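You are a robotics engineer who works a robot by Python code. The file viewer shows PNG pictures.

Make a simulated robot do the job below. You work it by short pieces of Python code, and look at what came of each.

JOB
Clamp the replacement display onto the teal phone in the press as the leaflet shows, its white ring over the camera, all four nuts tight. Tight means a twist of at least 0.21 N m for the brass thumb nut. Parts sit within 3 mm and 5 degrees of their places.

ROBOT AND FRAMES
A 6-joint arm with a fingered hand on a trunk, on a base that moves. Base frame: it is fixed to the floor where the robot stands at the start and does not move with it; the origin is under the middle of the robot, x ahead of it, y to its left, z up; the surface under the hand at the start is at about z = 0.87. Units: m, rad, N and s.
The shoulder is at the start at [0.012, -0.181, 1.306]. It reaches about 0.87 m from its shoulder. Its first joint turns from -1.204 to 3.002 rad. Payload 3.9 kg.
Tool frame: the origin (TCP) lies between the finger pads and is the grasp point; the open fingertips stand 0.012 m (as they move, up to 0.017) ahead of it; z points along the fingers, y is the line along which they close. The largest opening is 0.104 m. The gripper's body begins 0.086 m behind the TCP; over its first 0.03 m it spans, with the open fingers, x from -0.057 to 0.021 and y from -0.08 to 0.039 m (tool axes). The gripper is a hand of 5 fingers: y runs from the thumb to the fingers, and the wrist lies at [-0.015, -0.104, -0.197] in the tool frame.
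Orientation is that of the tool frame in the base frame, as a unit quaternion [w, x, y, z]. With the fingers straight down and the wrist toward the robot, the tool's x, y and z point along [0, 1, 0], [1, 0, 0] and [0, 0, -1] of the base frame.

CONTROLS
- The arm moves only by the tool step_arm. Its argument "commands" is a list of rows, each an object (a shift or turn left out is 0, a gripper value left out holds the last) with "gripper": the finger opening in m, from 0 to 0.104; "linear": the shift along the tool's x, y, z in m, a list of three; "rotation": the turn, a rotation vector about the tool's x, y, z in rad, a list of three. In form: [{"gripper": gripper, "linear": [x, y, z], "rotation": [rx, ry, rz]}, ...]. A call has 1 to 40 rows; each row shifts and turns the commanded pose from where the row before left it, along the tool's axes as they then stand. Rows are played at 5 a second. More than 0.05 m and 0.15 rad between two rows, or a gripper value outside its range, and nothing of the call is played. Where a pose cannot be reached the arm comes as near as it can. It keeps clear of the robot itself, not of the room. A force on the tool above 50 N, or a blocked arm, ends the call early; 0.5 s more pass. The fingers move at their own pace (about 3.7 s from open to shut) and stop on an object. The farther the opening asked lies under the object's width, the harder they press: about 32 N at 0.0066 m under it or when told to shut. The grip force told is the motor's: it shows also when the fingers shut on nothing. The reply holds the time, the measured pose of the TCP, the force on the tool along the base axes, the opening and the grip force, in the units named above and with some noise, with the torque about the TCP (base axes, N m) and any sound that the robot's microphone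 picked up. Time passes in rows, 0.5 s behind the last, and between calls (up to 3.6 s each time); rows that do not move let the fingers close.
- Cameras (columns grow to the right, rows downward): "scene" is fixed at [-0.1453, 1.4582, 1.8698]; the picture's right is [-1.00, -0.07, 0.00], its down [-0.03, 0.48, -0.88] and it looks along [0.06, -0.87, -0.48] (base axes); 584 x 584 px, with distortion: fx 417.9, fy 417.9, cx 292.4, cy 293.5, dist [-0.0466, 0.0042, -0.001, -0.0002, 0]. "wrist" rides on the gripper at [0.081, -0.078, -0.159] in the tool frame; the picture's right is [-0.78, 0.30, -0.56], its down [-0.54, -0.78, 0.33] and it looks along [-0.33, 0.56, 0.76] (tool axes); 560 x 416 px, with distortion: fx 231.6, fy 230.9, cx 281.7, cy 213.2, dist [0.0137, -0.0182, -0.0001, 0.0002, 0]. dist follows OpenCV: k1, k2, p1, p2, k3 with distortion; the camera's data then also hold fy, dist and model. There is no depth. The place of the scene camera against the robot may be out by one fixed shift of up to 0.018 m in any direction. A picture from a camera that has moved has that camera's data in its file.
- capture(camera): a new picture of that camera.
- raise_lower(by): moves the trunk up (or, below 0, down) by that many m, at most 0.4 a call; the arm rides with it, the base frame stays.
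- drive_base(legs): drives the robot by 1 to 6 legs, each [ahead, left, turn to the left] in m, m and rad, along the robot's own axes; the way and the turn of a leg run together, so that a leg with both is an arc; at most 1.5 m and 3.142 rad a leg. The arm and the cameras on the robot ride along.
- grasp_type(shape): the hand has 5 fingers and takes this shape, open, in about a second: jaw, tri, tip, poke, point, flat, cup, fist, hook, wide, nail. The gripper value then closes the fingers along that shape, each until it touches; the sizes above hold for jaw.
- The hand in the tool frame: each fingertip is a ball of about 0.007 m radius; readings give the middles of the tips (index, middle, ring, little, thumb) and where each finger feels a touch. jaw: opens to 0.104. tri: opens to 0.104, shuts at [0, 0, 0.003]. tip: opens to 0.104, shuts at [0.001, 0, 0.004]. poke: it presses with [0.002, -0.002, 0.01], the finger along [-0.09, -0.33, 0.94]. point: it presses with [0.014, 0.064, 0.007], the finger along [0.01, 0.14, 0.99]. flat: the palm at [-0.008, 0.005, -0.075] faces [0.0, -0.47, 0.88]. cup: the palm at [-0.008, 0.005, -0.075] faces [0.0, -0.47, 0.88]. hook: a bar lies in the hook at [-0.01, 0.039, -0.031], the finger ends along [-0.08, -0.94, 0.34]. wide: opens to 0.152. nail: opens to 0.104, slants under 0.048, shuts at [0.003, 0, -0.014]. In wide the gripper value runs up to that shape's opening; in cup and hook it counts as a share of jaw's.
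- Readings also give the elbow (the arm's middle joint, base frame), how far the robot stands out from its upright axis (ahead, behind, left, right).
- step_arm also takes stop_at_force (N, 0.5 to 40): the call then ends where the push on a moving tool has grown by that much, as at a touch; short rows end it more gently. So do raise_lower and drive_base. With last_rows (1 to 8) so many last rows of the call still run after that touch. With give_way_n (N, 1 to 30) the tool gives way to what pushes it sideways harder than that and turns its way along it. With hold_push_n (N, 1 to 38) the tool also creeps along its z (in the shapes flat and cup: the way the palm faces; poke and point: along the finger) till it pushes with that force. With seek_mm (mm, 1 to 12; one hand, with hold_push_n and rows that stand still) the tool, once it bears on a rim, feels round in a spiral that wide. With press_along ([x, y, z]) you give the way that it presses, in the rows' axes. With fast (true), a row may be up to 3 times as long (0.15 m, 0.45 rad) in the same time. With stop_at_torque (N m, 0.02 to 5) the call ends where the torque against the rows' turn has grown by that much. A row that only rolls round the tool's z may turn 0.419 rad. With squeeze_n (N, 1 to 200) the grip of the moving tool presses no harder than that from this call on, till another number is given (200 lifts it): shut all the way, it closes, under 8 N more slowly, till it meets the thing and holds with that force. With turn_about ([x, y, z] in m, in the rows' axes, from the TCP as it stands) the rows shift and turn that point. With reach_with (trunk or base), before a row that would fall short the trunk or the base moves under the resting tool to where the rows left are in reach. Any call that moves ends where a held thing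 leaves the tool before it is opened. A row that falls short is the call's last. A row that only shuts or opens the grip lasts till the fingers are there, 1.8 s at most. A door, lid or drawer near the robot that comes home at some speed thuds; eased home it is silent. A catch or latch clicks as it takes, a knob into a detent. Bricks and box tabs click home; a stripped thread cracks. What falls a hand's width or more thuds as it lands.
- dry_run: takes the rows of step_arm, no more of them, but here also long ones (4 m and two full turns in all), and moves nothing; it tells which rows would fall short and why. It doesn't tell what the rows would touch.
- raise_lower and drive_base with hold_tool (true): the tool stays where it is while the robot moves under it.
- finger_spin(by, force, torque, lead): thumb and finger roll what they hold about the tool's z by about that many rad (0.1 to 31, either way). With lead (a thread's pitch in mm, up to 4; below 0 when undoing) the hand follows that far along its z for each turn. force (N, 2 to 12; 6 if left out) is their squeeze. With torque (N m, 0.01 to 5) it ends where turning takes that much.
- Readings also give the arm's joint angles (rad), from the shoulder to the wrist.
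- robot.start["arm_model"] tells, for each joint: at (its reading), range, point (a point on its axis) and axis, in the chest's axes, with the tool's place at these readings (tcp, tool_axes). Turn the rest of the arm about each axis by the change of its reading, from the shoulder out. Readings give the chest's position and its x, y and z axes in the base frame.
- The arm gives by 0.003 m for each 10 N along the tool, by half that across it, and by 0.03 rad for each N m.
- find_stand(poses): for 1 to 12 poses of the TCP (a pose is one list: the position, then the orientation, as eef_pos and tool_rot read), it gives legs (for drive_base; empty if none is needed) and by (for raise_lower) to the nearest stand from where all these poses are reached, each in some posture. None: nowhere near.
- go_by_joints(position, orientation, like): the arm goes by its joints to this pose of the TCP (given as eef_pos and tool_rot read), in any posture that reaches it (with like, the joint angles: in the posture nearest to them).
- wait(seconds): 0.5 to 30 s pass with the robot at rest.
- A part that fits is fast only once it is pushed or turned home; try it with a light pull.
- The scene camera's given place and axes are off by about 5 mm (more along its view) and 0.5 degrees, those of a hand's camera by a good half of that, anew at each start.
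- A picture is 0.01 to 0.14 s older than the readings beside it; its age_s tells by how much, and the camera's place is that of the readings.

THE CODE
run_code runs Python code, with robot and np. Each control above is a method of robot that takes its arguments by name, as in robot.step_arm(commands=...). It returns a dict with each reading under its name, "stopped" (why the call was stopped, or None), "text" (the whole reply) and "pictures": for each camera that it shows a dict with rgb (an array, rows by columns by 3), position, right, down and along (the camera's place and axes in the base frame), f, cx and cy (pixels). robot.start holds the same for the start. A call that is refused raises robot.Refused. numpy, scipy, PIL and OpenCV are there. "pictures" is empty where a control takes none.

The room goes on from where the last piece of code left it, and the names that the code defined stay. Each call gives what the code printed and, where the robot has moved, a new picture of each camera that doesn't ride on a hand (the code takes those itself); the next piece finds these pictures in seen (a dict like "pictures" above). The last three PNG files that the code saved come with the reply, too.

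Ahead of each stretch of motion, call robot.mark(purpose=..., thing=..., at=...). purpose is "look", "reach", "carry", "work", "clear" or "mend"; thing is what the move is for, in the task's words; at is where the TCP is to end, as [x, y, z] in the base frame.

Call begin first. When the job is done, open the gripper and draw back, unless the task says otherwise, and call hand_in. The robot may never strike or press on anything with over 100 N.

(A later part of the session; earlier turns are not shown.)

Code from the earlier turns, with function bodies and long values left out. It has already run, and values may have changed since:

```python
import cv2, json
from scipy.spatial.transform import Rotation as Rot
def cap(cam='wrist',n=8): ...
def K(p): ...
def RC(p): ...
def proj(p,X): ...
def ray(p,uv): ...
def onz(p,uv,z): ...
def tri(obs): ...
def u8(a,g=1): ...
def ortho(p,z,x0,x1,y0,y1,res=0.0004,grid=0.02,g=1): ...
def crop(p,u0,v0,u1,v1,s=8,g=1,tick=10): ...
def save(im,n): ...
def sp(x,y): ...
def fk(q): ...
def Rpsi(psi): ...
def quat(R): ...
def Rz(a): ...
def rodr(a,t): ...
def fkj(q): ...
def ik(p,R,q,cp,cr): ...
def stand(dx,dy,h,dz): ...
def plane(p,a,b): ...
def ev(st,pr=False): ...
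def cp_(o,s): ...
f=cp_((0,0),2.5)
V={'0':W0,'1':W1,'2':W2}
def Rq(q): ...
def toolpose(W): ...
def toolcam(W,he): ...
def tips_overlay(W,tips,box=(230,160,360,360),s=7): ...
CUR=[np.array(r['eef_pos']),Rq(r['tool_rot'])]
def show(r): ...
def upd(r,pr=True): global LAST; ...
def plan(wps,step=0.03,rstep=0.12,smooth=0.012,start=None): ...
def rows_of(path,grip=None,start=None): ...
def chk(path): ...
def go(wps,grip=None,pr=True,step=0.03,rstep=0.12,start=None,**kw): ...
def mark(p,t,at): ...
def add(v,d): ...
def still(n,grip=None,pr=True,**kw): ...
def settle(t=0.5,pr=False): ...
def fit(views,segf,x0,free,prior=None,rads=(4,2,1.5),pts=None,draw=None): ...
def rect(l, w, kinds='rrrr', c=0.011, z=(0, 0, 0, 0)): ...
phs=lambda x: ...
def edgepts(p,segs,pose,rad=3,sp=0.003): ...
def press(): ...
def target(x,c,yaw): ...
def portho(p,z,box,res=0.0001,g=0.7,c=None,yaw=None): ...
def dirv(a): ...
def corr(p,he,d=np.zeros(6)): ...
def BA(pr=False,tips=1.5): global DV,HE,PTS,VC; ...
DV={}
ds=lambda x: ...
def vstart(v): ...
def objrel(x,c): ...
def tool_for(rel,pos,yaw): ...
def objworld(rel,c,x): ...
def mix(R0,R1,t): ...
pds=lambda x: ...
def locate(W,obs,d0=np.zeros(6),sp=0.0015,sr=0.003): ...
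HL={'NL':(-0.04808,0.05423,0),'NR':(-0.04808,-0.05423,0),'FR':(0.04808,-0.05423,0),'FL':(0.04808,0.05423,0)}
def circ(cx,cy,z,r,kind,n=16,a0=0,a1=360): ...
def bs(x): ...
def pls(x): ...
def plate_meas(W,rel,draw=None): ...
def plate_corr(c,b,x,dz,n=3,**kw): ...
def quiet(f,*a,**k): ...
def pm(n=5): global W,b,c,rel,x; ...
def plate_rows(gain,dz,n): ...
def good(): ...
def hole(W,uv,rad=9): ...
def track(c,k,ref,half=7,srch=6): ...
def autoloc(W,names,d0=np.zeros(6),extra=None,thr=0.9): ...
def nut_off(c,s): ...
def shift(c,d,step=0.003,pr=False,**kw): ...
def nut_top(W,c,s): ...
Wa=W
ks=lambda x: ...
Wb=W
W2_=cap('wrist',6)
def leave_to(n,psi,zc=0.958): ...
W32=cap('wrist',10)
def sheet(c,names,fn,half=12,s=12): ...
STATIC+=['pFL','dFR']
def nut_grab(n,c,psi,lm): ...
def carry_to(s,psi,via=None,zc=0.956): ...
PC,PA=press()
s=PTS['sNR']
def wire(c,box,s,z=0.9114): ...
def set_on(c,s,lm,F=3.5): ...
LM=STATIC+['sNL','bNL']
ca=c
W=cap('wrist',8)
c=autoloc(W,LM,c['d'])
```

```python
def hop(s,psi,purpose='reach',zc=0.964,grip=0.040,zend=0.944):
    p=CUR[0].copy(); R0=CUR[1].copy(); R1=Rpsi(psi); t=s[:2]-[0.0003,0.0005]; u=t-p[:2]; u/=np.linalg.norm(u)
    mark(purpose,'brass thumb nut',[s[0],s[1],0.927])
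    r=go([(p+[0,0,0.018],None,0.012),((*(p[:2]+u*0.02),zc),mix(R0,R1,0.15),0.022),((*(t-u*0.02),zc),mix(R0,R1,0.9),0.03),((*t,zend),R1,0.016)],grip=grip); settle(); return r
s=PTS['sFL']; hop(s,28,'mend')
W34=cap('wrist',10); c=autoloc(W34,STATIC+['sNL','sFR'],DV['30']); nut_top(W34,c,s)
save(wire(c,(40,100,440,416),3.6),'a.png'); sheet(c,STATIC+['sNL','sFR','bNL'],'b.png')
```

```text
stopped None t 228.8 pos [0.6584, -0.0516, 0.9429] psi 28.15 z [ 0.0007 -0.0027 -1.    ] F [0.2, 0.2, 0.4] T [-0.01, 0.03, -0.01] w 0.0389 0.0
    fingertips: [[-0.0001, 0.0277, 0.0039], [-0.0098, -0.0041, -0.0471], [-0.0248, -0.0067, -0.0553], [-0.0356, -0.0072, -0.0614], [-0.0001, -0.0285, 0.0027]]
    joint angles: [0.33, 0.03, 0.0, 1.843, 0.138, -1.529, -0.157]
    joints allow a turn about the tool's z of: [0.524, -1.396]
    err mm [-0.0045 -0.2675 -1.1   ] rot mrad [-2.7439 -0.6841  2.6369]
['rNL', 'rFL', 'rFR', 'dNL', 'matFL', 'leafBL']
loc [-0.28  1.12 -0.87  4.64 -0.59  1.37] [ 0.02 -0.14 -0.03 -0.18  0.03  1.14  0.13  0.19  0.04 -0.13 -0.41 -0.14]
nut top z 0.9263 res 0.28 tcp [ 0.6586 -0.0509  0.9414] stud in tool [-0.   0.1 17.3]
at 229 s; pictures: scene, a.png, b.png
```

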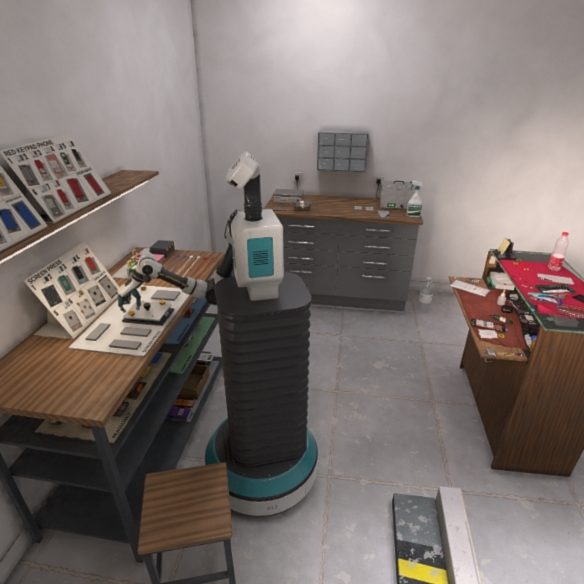

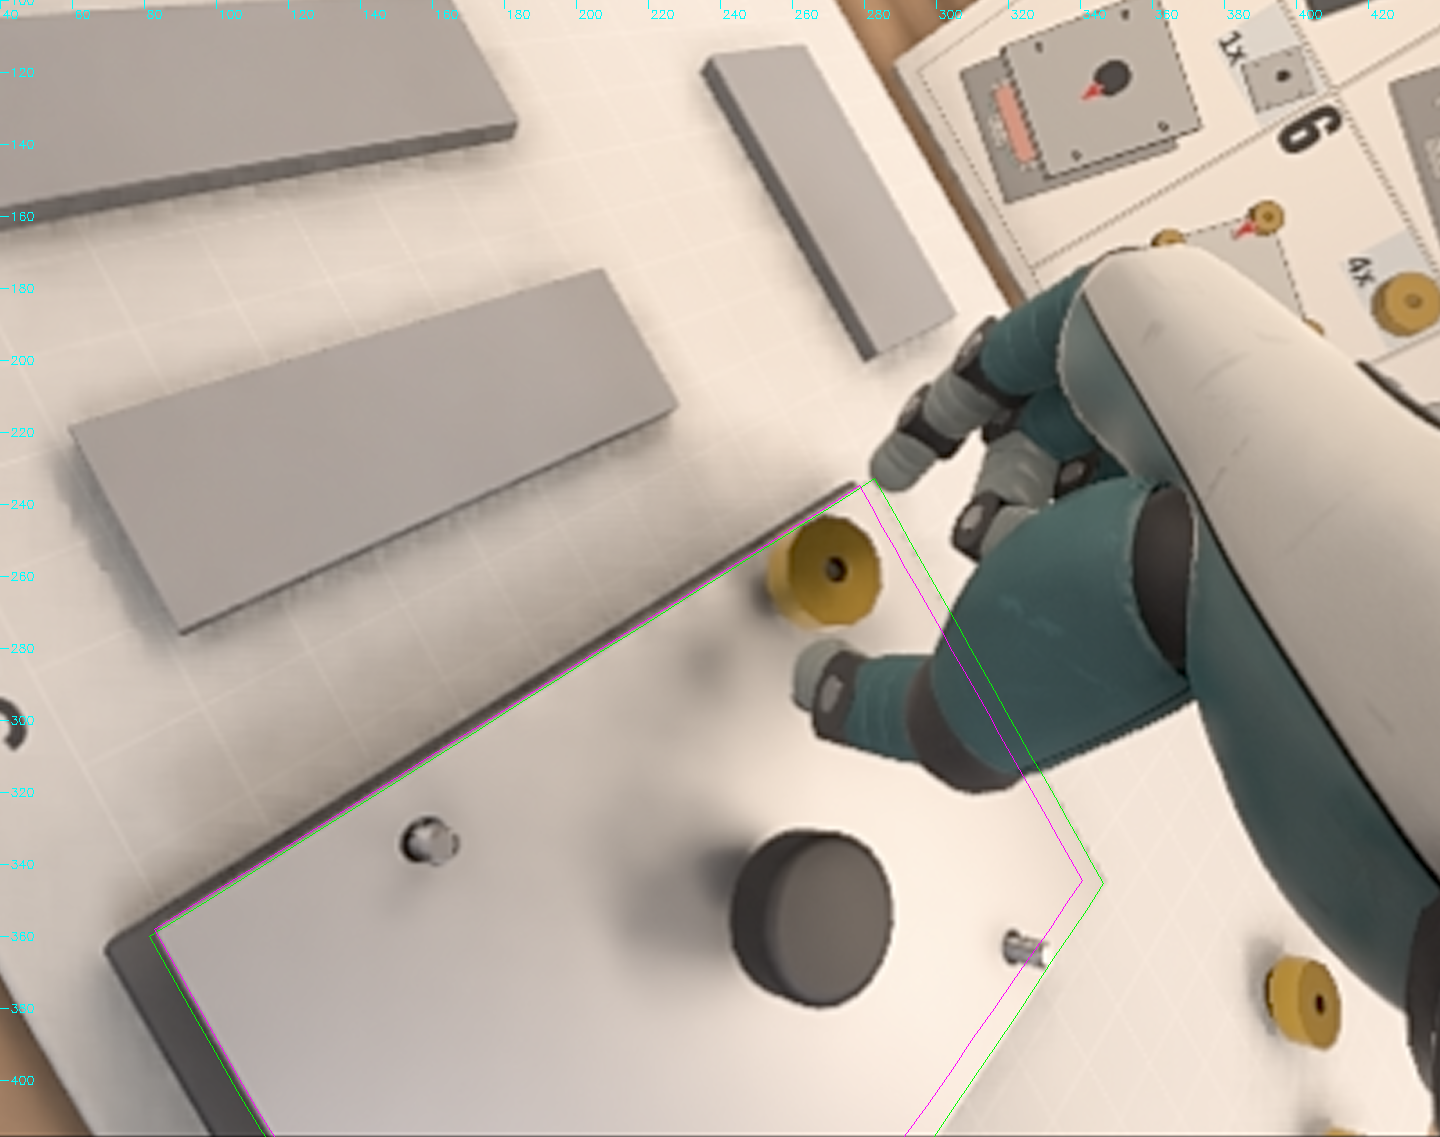

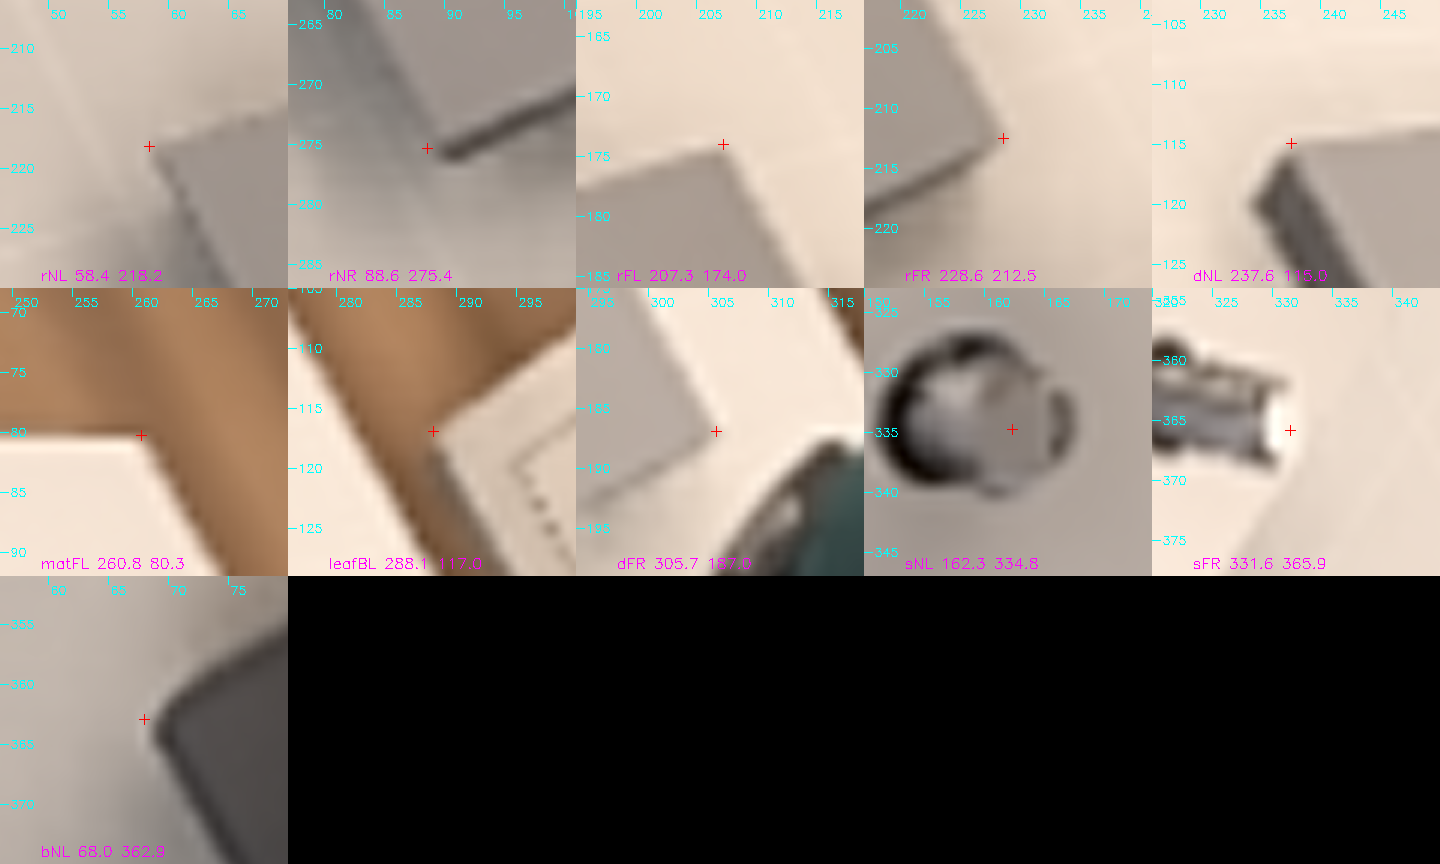

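```python
V['34']=W34
add('34',{'rNL':(58.5,218.0),'rNR':(89.3,275.9),'rFL':(207.4,174.2),'rFR':(228.6,212.6),'dNL':(237.5,115.2),'matFL':(261.0,80.2),'leafBL':(288.2,117.0),'dFR':(305.5,187.0),'sNL':(162.2,334.3),'sFR':(331.5,365.5),'bNL':(68.3,362.9)})
quiet(BA); PC,PA=press(); c=VC['34']; c['d']=DV['34']; s=PTS['sFL']
def pinch(c,s,z,psi,purpose,sq=25):
    mark(purpose,'brass thumb nut',[s[0],s[1],z])
    r=go([((s[0],s[1],z),Rpsi(psi),0.005)],start=[c['tp'],c['tR']],stop_at_force=4,pr=False); assert not r['stopped'],r['text']
    return upd(robot.step_arm(commands=[{'gripper':0.012},{}],squeeze_n=sq))
def twist(a,rate=0.08,**kw):
    n=int(np.ceil(abs(a)/rate)); r=upd(robot.step_arm(commands=[{'rotation':[0,0,a/n]}]*n,**kw),False); R=CUR[1]
    print('psi %.1f'%np.degrees(np.arctan2(R[1,1],R[0,1])),'T',r['ft_torque'],'F',r['wrist_force'],r['eef_pos'],r.get('touch'),r['stopped'],[l for l in r['text'].split('\n') if 'sound' in l or 'heard' in l]); return r
r=pinch(c,s,0.9258,28,'mend')
for a in (-0.4,-0.45,-0.45):
    r=twist(a,stop_at_torque=0.6)
    if r['stopped']: break
W=cap('wrist',8); c=autoloc(W,STATIC+['sNL','sFR','bNL'],DV['3']); nut_top(W,c,s); save(wire(c,(40,100,440,416),3.6),'a.png')
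```

```text
press [ 0.6066 -0.1011  0.9241] (np.float64(-4.477559547921476), np.float64(-4.451626501082387)) [ 0.6065 -0.101   0.8891]
stopped None t 232.2 pos [0.6567, -0.0516, 0.9267] psi 27.48 z [ 0.0024 -0.0038 -1.    ] F [-0.7, -1.7, 0.1] T [-0.01, -0.05, -0.06] w 0.0195 24.9
    mean force: [0.06, -0.79, 0.3]
    fingertips: [[0.0012, 0.017, 0.0037], [-0.0081, -0.004, -0.055], [-0.0257, -0.0076, -0.0619], [-0.0363, -0.0079, -0.0678], [0.0012, -0.0187, 0.0032]]
    touch: [[0.0012, 0.0137, 0.0038], -, -, -, [-0.0002, -0.0124, 0.0028]]
    joint angles: [0.309, 0.023, 0.0, 1.815, 0.124, -1.48, -0.154]
    joints allow a turn about the tool's z of: [0.524, -1.396]
psi 50.6 T [0.03, -0.05, -0.12] F [1.3, -2.4, 0.0] [0.6566, -0.0513, 0.9267] [[0.0012, 0.0143, 0.003], None, None, None, [-0.0017, -0.013, 0.0025]] None []
psi 76.3 T [0.05, 0.0, -0.11] F [-0.4, -2.4, 0.0] [0.6569, -0.0511, 0.9267] [[0.0021, 0.0128, 0.0035], None, None, None, [-0.0009, -0.0139, 0.0024]] None []
psi 102.3 T [0.04, 0.03, -0.06] F [-1.0, -0.9, -0.4] [0.6569, -0.0511, 0.9267] [[0.002, 0.0124, 0.0036], None, None, None, [-0.0018, -0.0129, 0.0033]] None []
['rNL', 'rNR', 'matNL']
loc [ 0.75  0.48 -0.69  4.7   1.15 -3.95] [-0.02  0.38 -0.06 -0.25  0.14 -0.04]
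nut top z 0.9273 res 3.08 tcp [ 0.6571 -0.0502  0.925 ] stud in tool [-1.4 -0.9  0.9]
at 237 s; pictures: scene, a.png
```

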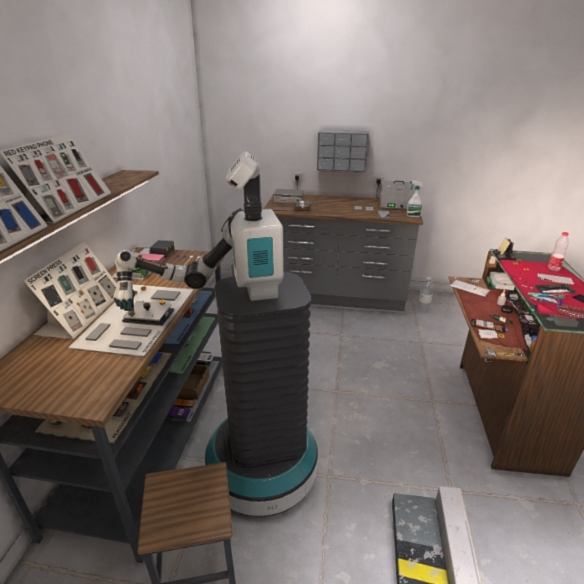

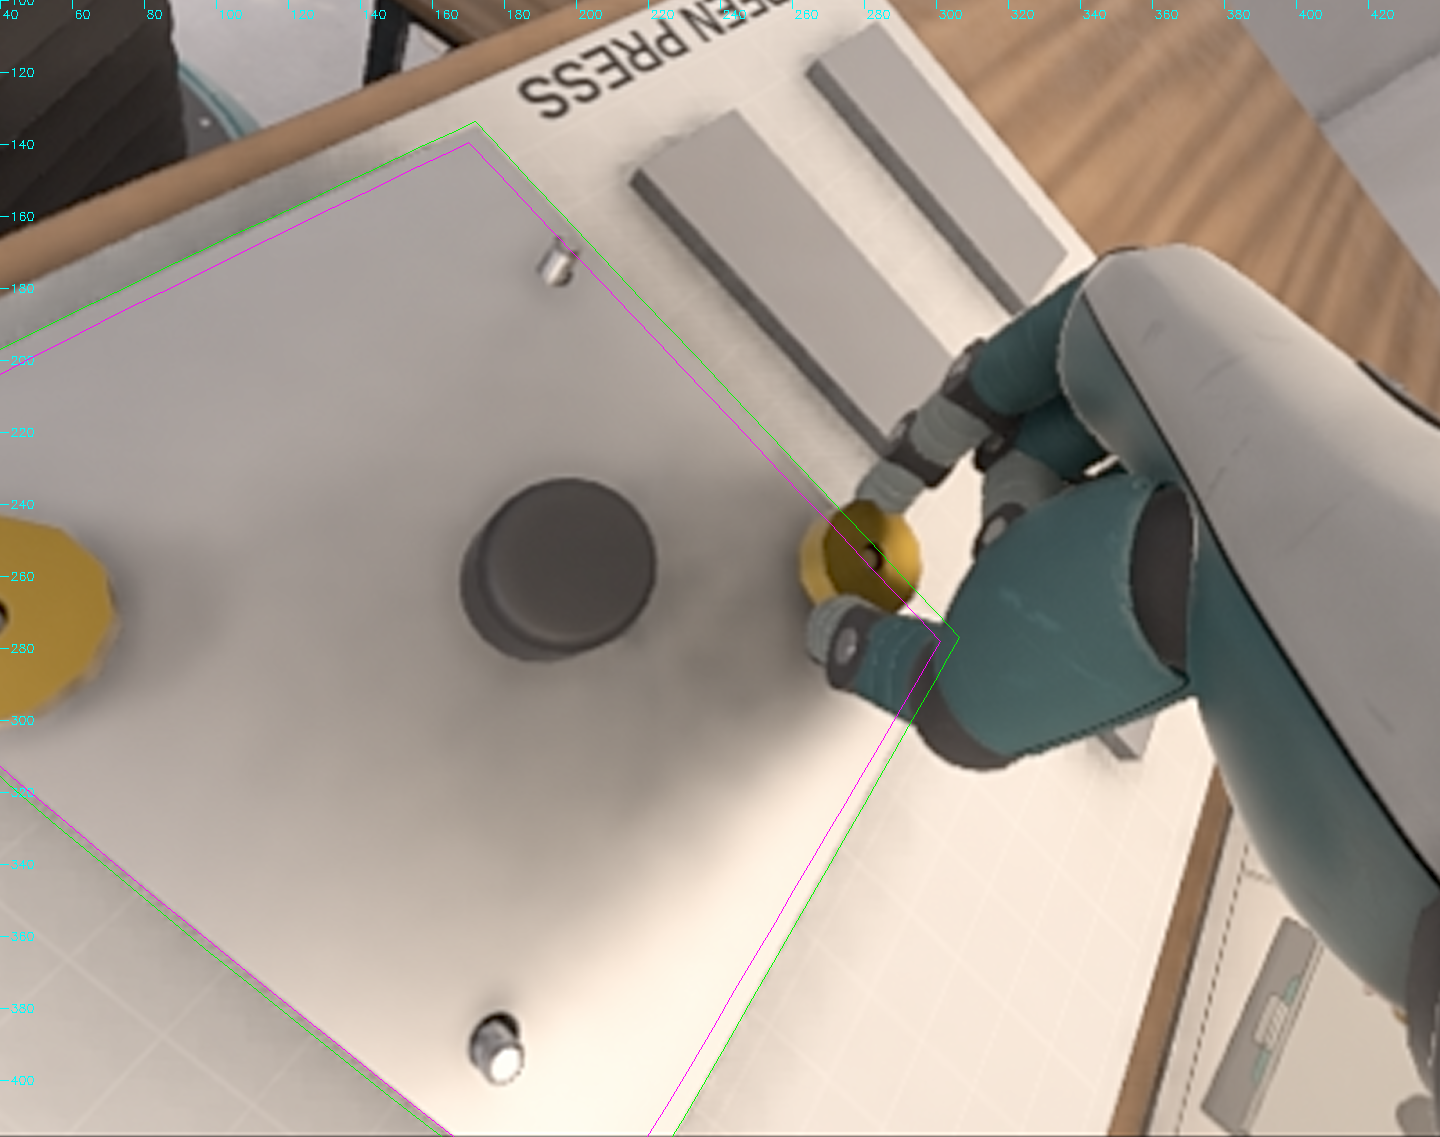

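```python
def pl4(x): return rect(0.0851,0.0661,'cccc',c=0.003)+circ(0,0,0.028,0.0148,'-',n=16,a0=KA-70,a1=KA+70)
def plate_level(c,draw=None):
    global KA
    v=PC-c['position']; KA=np.degrees(np.arctan2(v[1],v[0]))-PA
    x=fit([c],pl4,[0.606,-0.101,0.9118,0,0,np.radians(PA)],[0,1,2,3,4,5],rads=(2.5,1.5,1),draw=draw,prior=[(0,PC[0],0.0008),(1,PC[1],0.0008)])
    R=Rot.from_rotvec(x[3:6]).as_matrix(); print({k:round(float((R@np.array(v)+x[:3])[2]),4) for k,v in HL.items()}); return x
a35=cp_((40,100),3.6); W35=W
c=locate(W,dict(c['obs'],sFR=a35(506,1062),dFR=a35(1140,758)),c['d']) if False else locate(W,dict(c['obs'],sFR=a35(506,1062)),c['d']); c35=c; plate_level(c)
r=upd(robot.finger_spin(by=-1.6,force=9,lead=-1.0))
W=cap('wrist',10); c=autoloc(W,['rNL','rNR','matNL'],c['d']); 
save(np.hstack([crop(w,120,150,260,416,s=5,g=.8,tick=20) for w in (W35,W)]),'a.png')
```

```text
loc [ 1.33 -0.57  0.79  1.96  1.86 -2.73] [-0.14  0.29 -0.08 -0.44  0.13  0.04  0.06  0.03]
fit [ 0.6062 -0.1006  0.912 ] deg [-1.3335  0.1556 -4.3729] [] sd [0.04 0.02 0.06 1.17 1.11 0.66] med 0.156 [149]
{'NL': 0.9108, 'NR': 0.9134, 'FR': 0.9132, 'FL': 0.9107}
stopped None t 253.0 pos [0.6584, -0.0518, 0.9281] psi 74.26 z [ 0.0014 -0.0042 -1.    ] F [0.0, -0.7, 0.1] T [0.0, 0.01, -0.01] w 0.0286 0.2
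    mean force: [-0.26, 0.2, -0.47]
    fingertips: [[-0.0003, 0.0226, 0.005], [-0.0082, -0.0032, -0.0509], [-0.0249, -0.007, -0.0585], [-0.0374, -0.0074, -0.0644], [-0.0002, -0.024, 0.0037]]
    joint angles: [0.454, 0.23, 0.0, 1.646, 0.759, -1.676, -0.813]
    fingers rolled: -1.606
    strokes: 2
['rNL', 'rNR', 'matNL']
loc [ 1.06 -1.04  1.27  4.01  2.67  2.77] [-0.41 -0.01  0.3   0.07  0.02 -0.08]
at 253 s; pictures: scene, a.png
```

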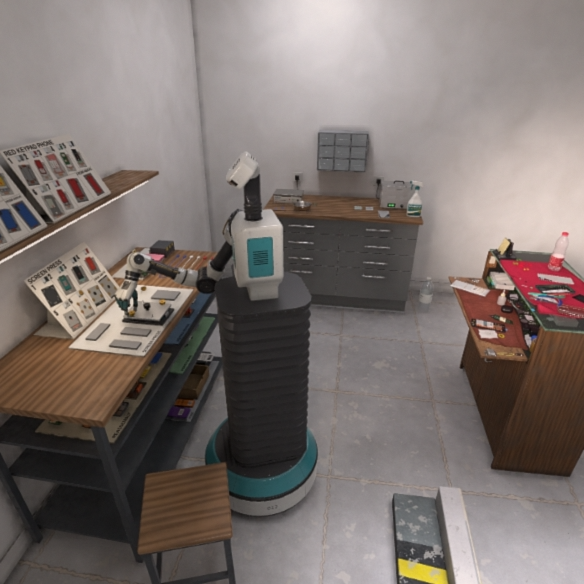

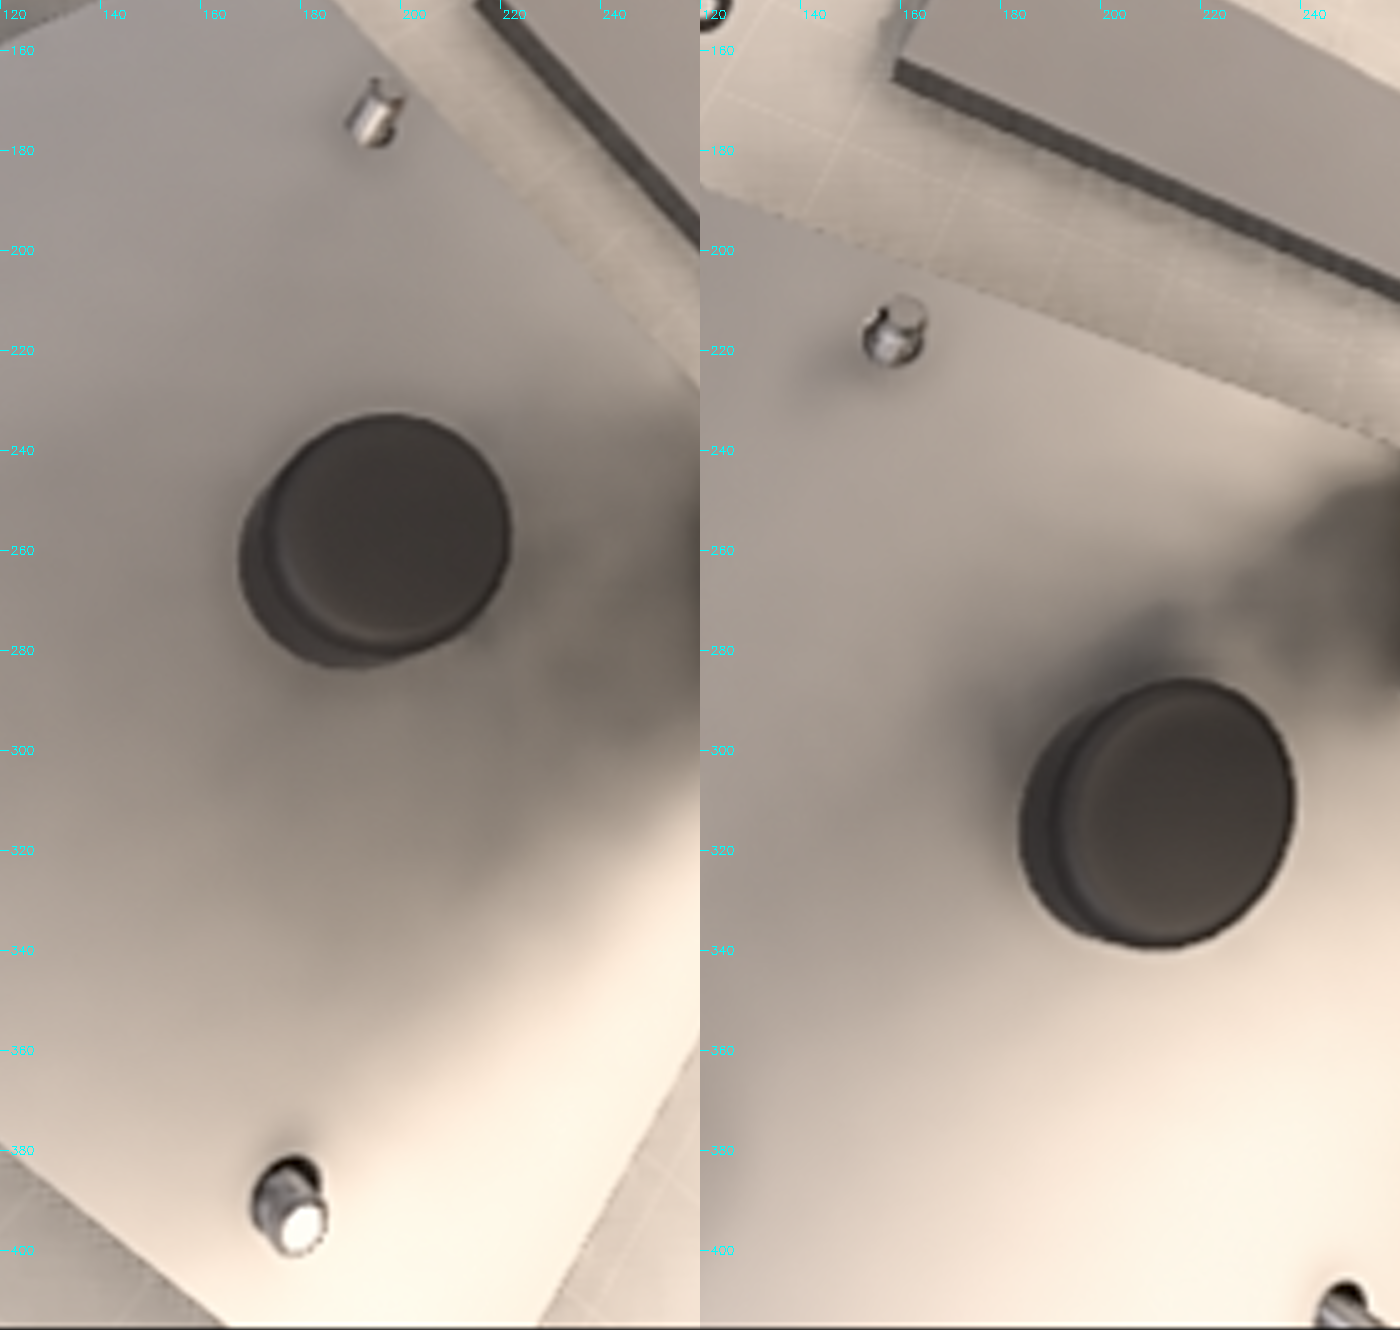

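```python
W36=W
c=autoloc(W,STATIC,c['d'],extra={'sNL':(120+(906-700)/5,150+314/5)}); c36=c; plate_level(c,'b.png'); save(wire(c,(20,100,440,416),3.6),'a.png')
for cc_ in (VC['30'],VC['34']): plate_level(cc_)
```

```text
['sNL', 'rNL', 'rNR', 'rFL', 'rFR', 'matNL']
loc [ 1.02 -0.51  0.58  3.32  4.24  2.29] [-0.01 -0.52 -0.47  0.06  0.49  0.47  0.12  0.08 -0.12  0.2  -0.02 -0.22]
fit [ 0.607  -0.1007  0.9117] deg [-1.2459  0.043  -4.2062] [] sd [0.02 0.04 0.06 1.17 0.99 0.71] med 0.091 [121]
{'NL': 0.9105, 'NR': 0.9129, 'FR': 0.9129, 'FL': 0.9105}
fit [ 0.6059 -0.1007  0.9105] deg [ 0.0449 -0.2666 -4.2924] [] sd [0.03 0.03 0.07 1.93 1.89 0.58] med 0.107 [116]
{'NL': 0.9103, 'NR': 0.9102, 'FR': 0.9106, 'FL': 0.9107}
fit [ 0.6062 -0.1003  0.9115] deg [-1.3873 -0.0225 -4.4528] [] sd [0.04 0.03 0.08 1.17 1.56 0.57] med 0.107 [131]
{'NL': 0.9101, 'NR': 0.9127, 'FR': 0.9129, 'FL': 0.9102}
at 253 s; pictures: b.png, a.png
```

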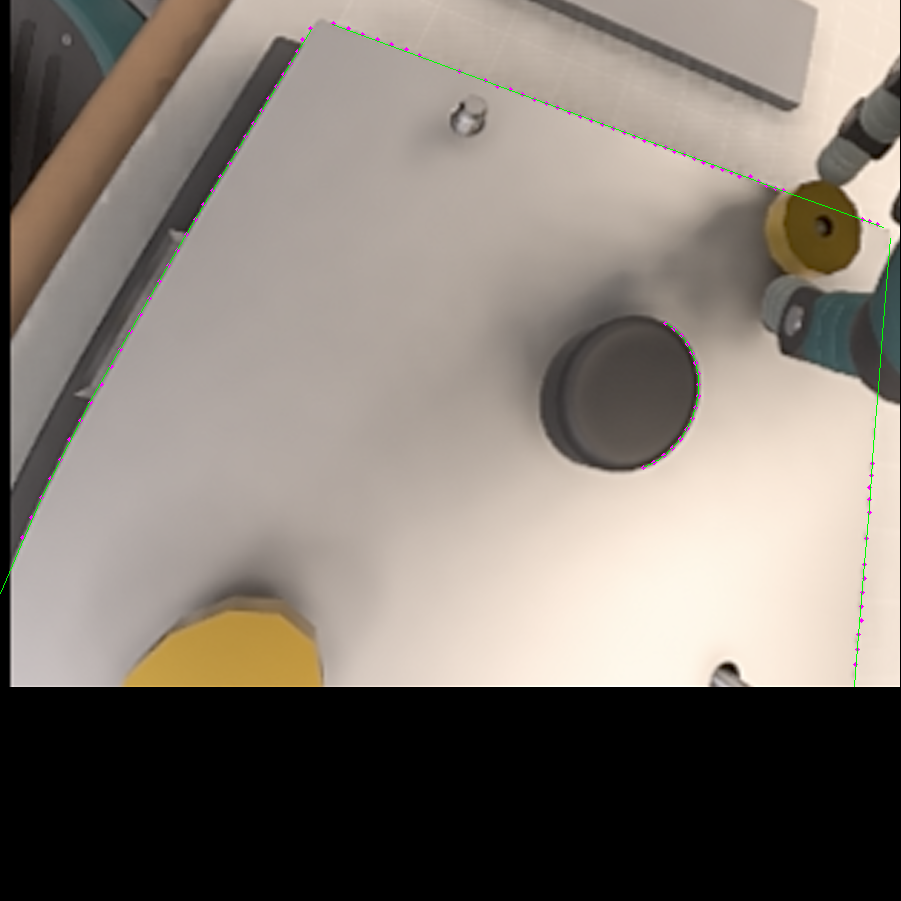

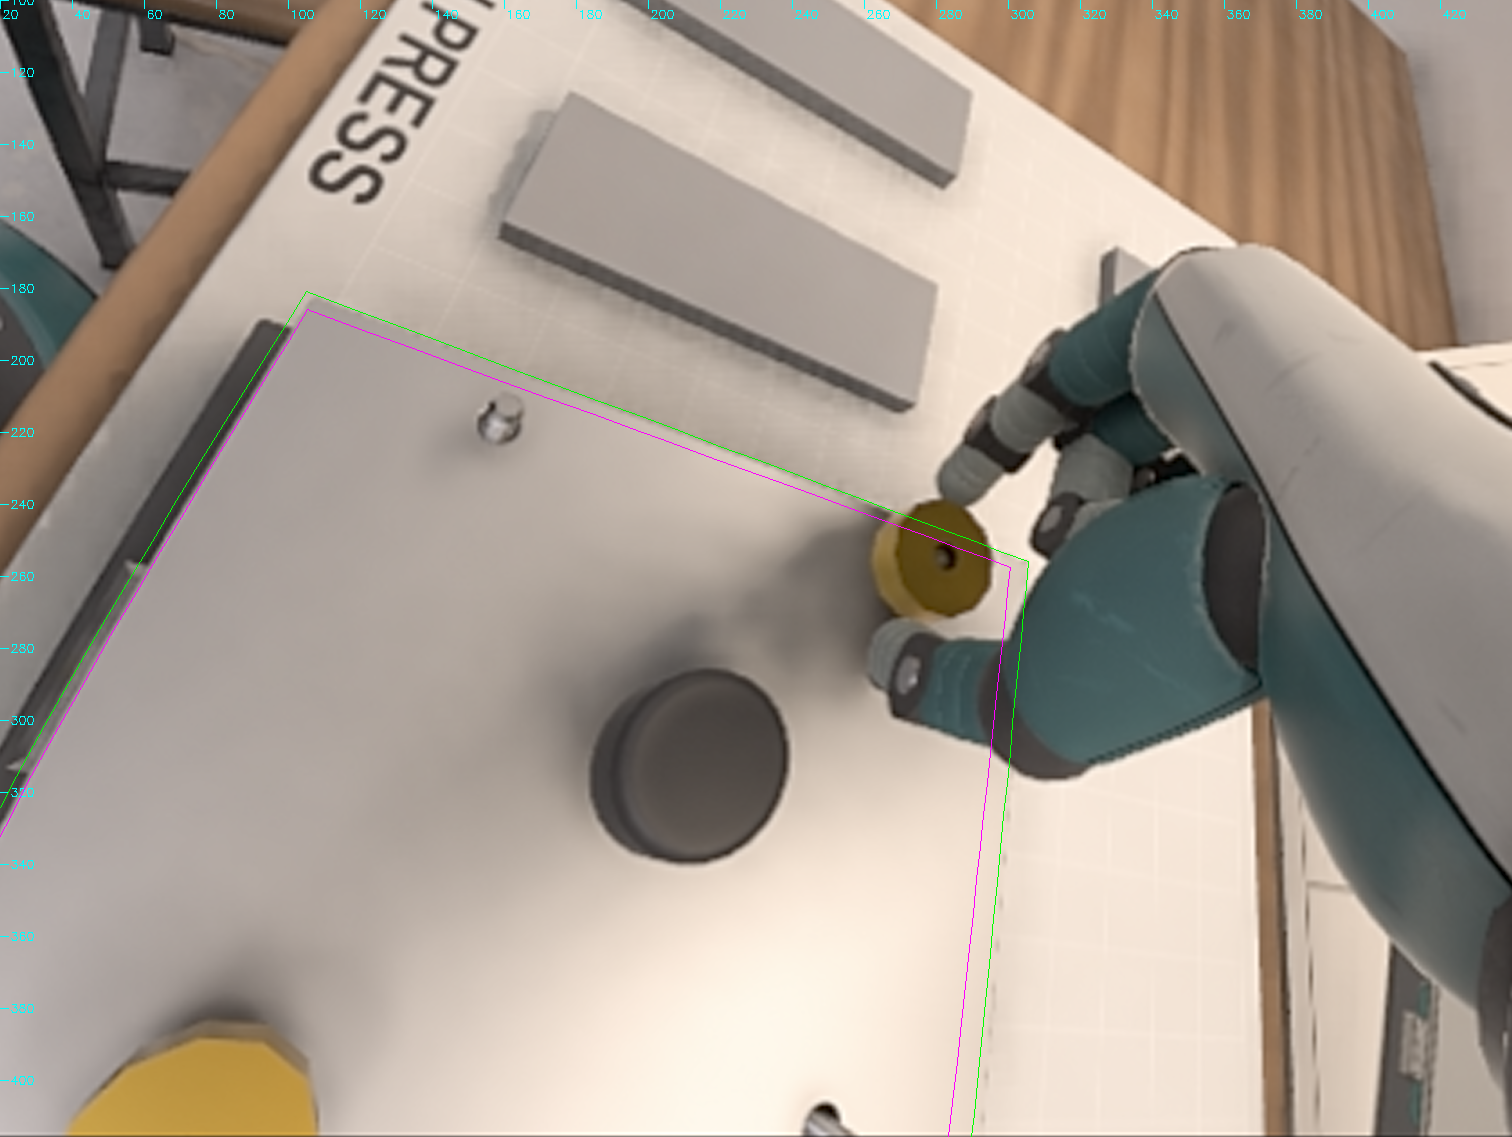

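```python
for nm,w in [('on thread',Wa),('0.05 Nm',Wb),('tight',W2_)]:
    print(nm); cc_=quiet(autoloc,w,STATIC+['sNL','sFR'],DV['30']); plate_level(cc_)
for v in ['27','28','31','32','33']: print(v); plate_level(VC[v])
def boost(W,box,s,k=4): 
    o=dict(W); o['rgb']=W['rgb']*k; return crop(o,*box,s=s,g=.7)
save(boost(W32,(10,60,290,200),5.5,5),'a.png'); save(boost(ca,(195,130,260,285),8,2.5),'b.png')
S2=cap('scene',24); save(boost(S2,(115,295,180,330),22,2.2),'c.png')
```

```text
on thread
fit [ 0.606  -0.1011  0.9105] deg [ 0.3393 -0.0113 -4.2748] [] sd [0.03 0.03 0.06 1.67 1.5  0.58] med 0.122 [117]
{'NL': 0.9108, 'NR': 0.9101, 'FR': 0.9101, 'FL': 0.9108}
0.05 Nm
fit [ 0.6058 -0.1008  0.9107] deg [-0.078   0.2711 -4.3622] [] sd [0.03 0.03 0.06 1.81 1.48 0.61] med 0.115 [118]
{'NL': 0.9108, 'NR': 0.911, 'FR': 0.9105, 'FL': 0.9104}
tight
fit [ 0.6058 -0.1006  0.9117] deg [-2.4381 -0.027  -4.6175] [] sd [0.03 0.02 0.05 1.17 1.2  0.46] med 0.089 [127]
{'NL': 0.9093, 'NR': 0.9139, 'FR': 0.9142, 'FL': 0.9095}
27
fit [ 0.6057 -0.1006  0.9115] deg [-0.112   0.637  -4.4616] [] sd [0.03 0.03 0.08 1.46 1.73 0.48] med 0.099 [186]
{'NL': 0.9119, 'NR': 0.9122, 'FR': 0.9111, 'FL': 0.9109}
28
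fit [ 0.6056 -0.1007  0.9113] deg [ 0.0997  0.2142 -4.4288] [] sd [0.02 0.05 0.28 2.31 3.07 0.91] med 0.1 [81]
{'NL': 0.9116, 'NR': 0.9114, 'FR': 0.911, 'FL': 0.9112}
31
fit [ 0.606  -0.1     0.9098] deg [-0.268   0.5815 -4.2729] [] sd [ 0.43  1.03  2.41 22.48  3.33  2.95] med 0.118 [75]
{'NL': 0.91, 'NR': 0.9106, 'FR': 0.9096, 'FL': 0.9091}
32
fit [ 0.6062 -0.1011  0.9127] deg [-1.9397  0.3937 -4.408 ] [] sd [0.06 0.11 0.09 0.71 1.42 1.25] med 0.119 [181]
{'NL': 0.9111, 'NR': 0.9148, 'FR': 0.9143, 'FL': 0.9106}
33
fit [ 0.6059 -0.1019  0.912 ] deg [-1.4625  0.8708 -4.4076] [] sd [ 0.51  0.68  1.86 14.27  8.75  5.01] med 0.099 [87]
{'NL': 0.9112, 'NR': 0.9141, 'FR': 0.9127, 'FL': 0.9099}
at 253 s; pictures: a.png, b.png, c.png
```

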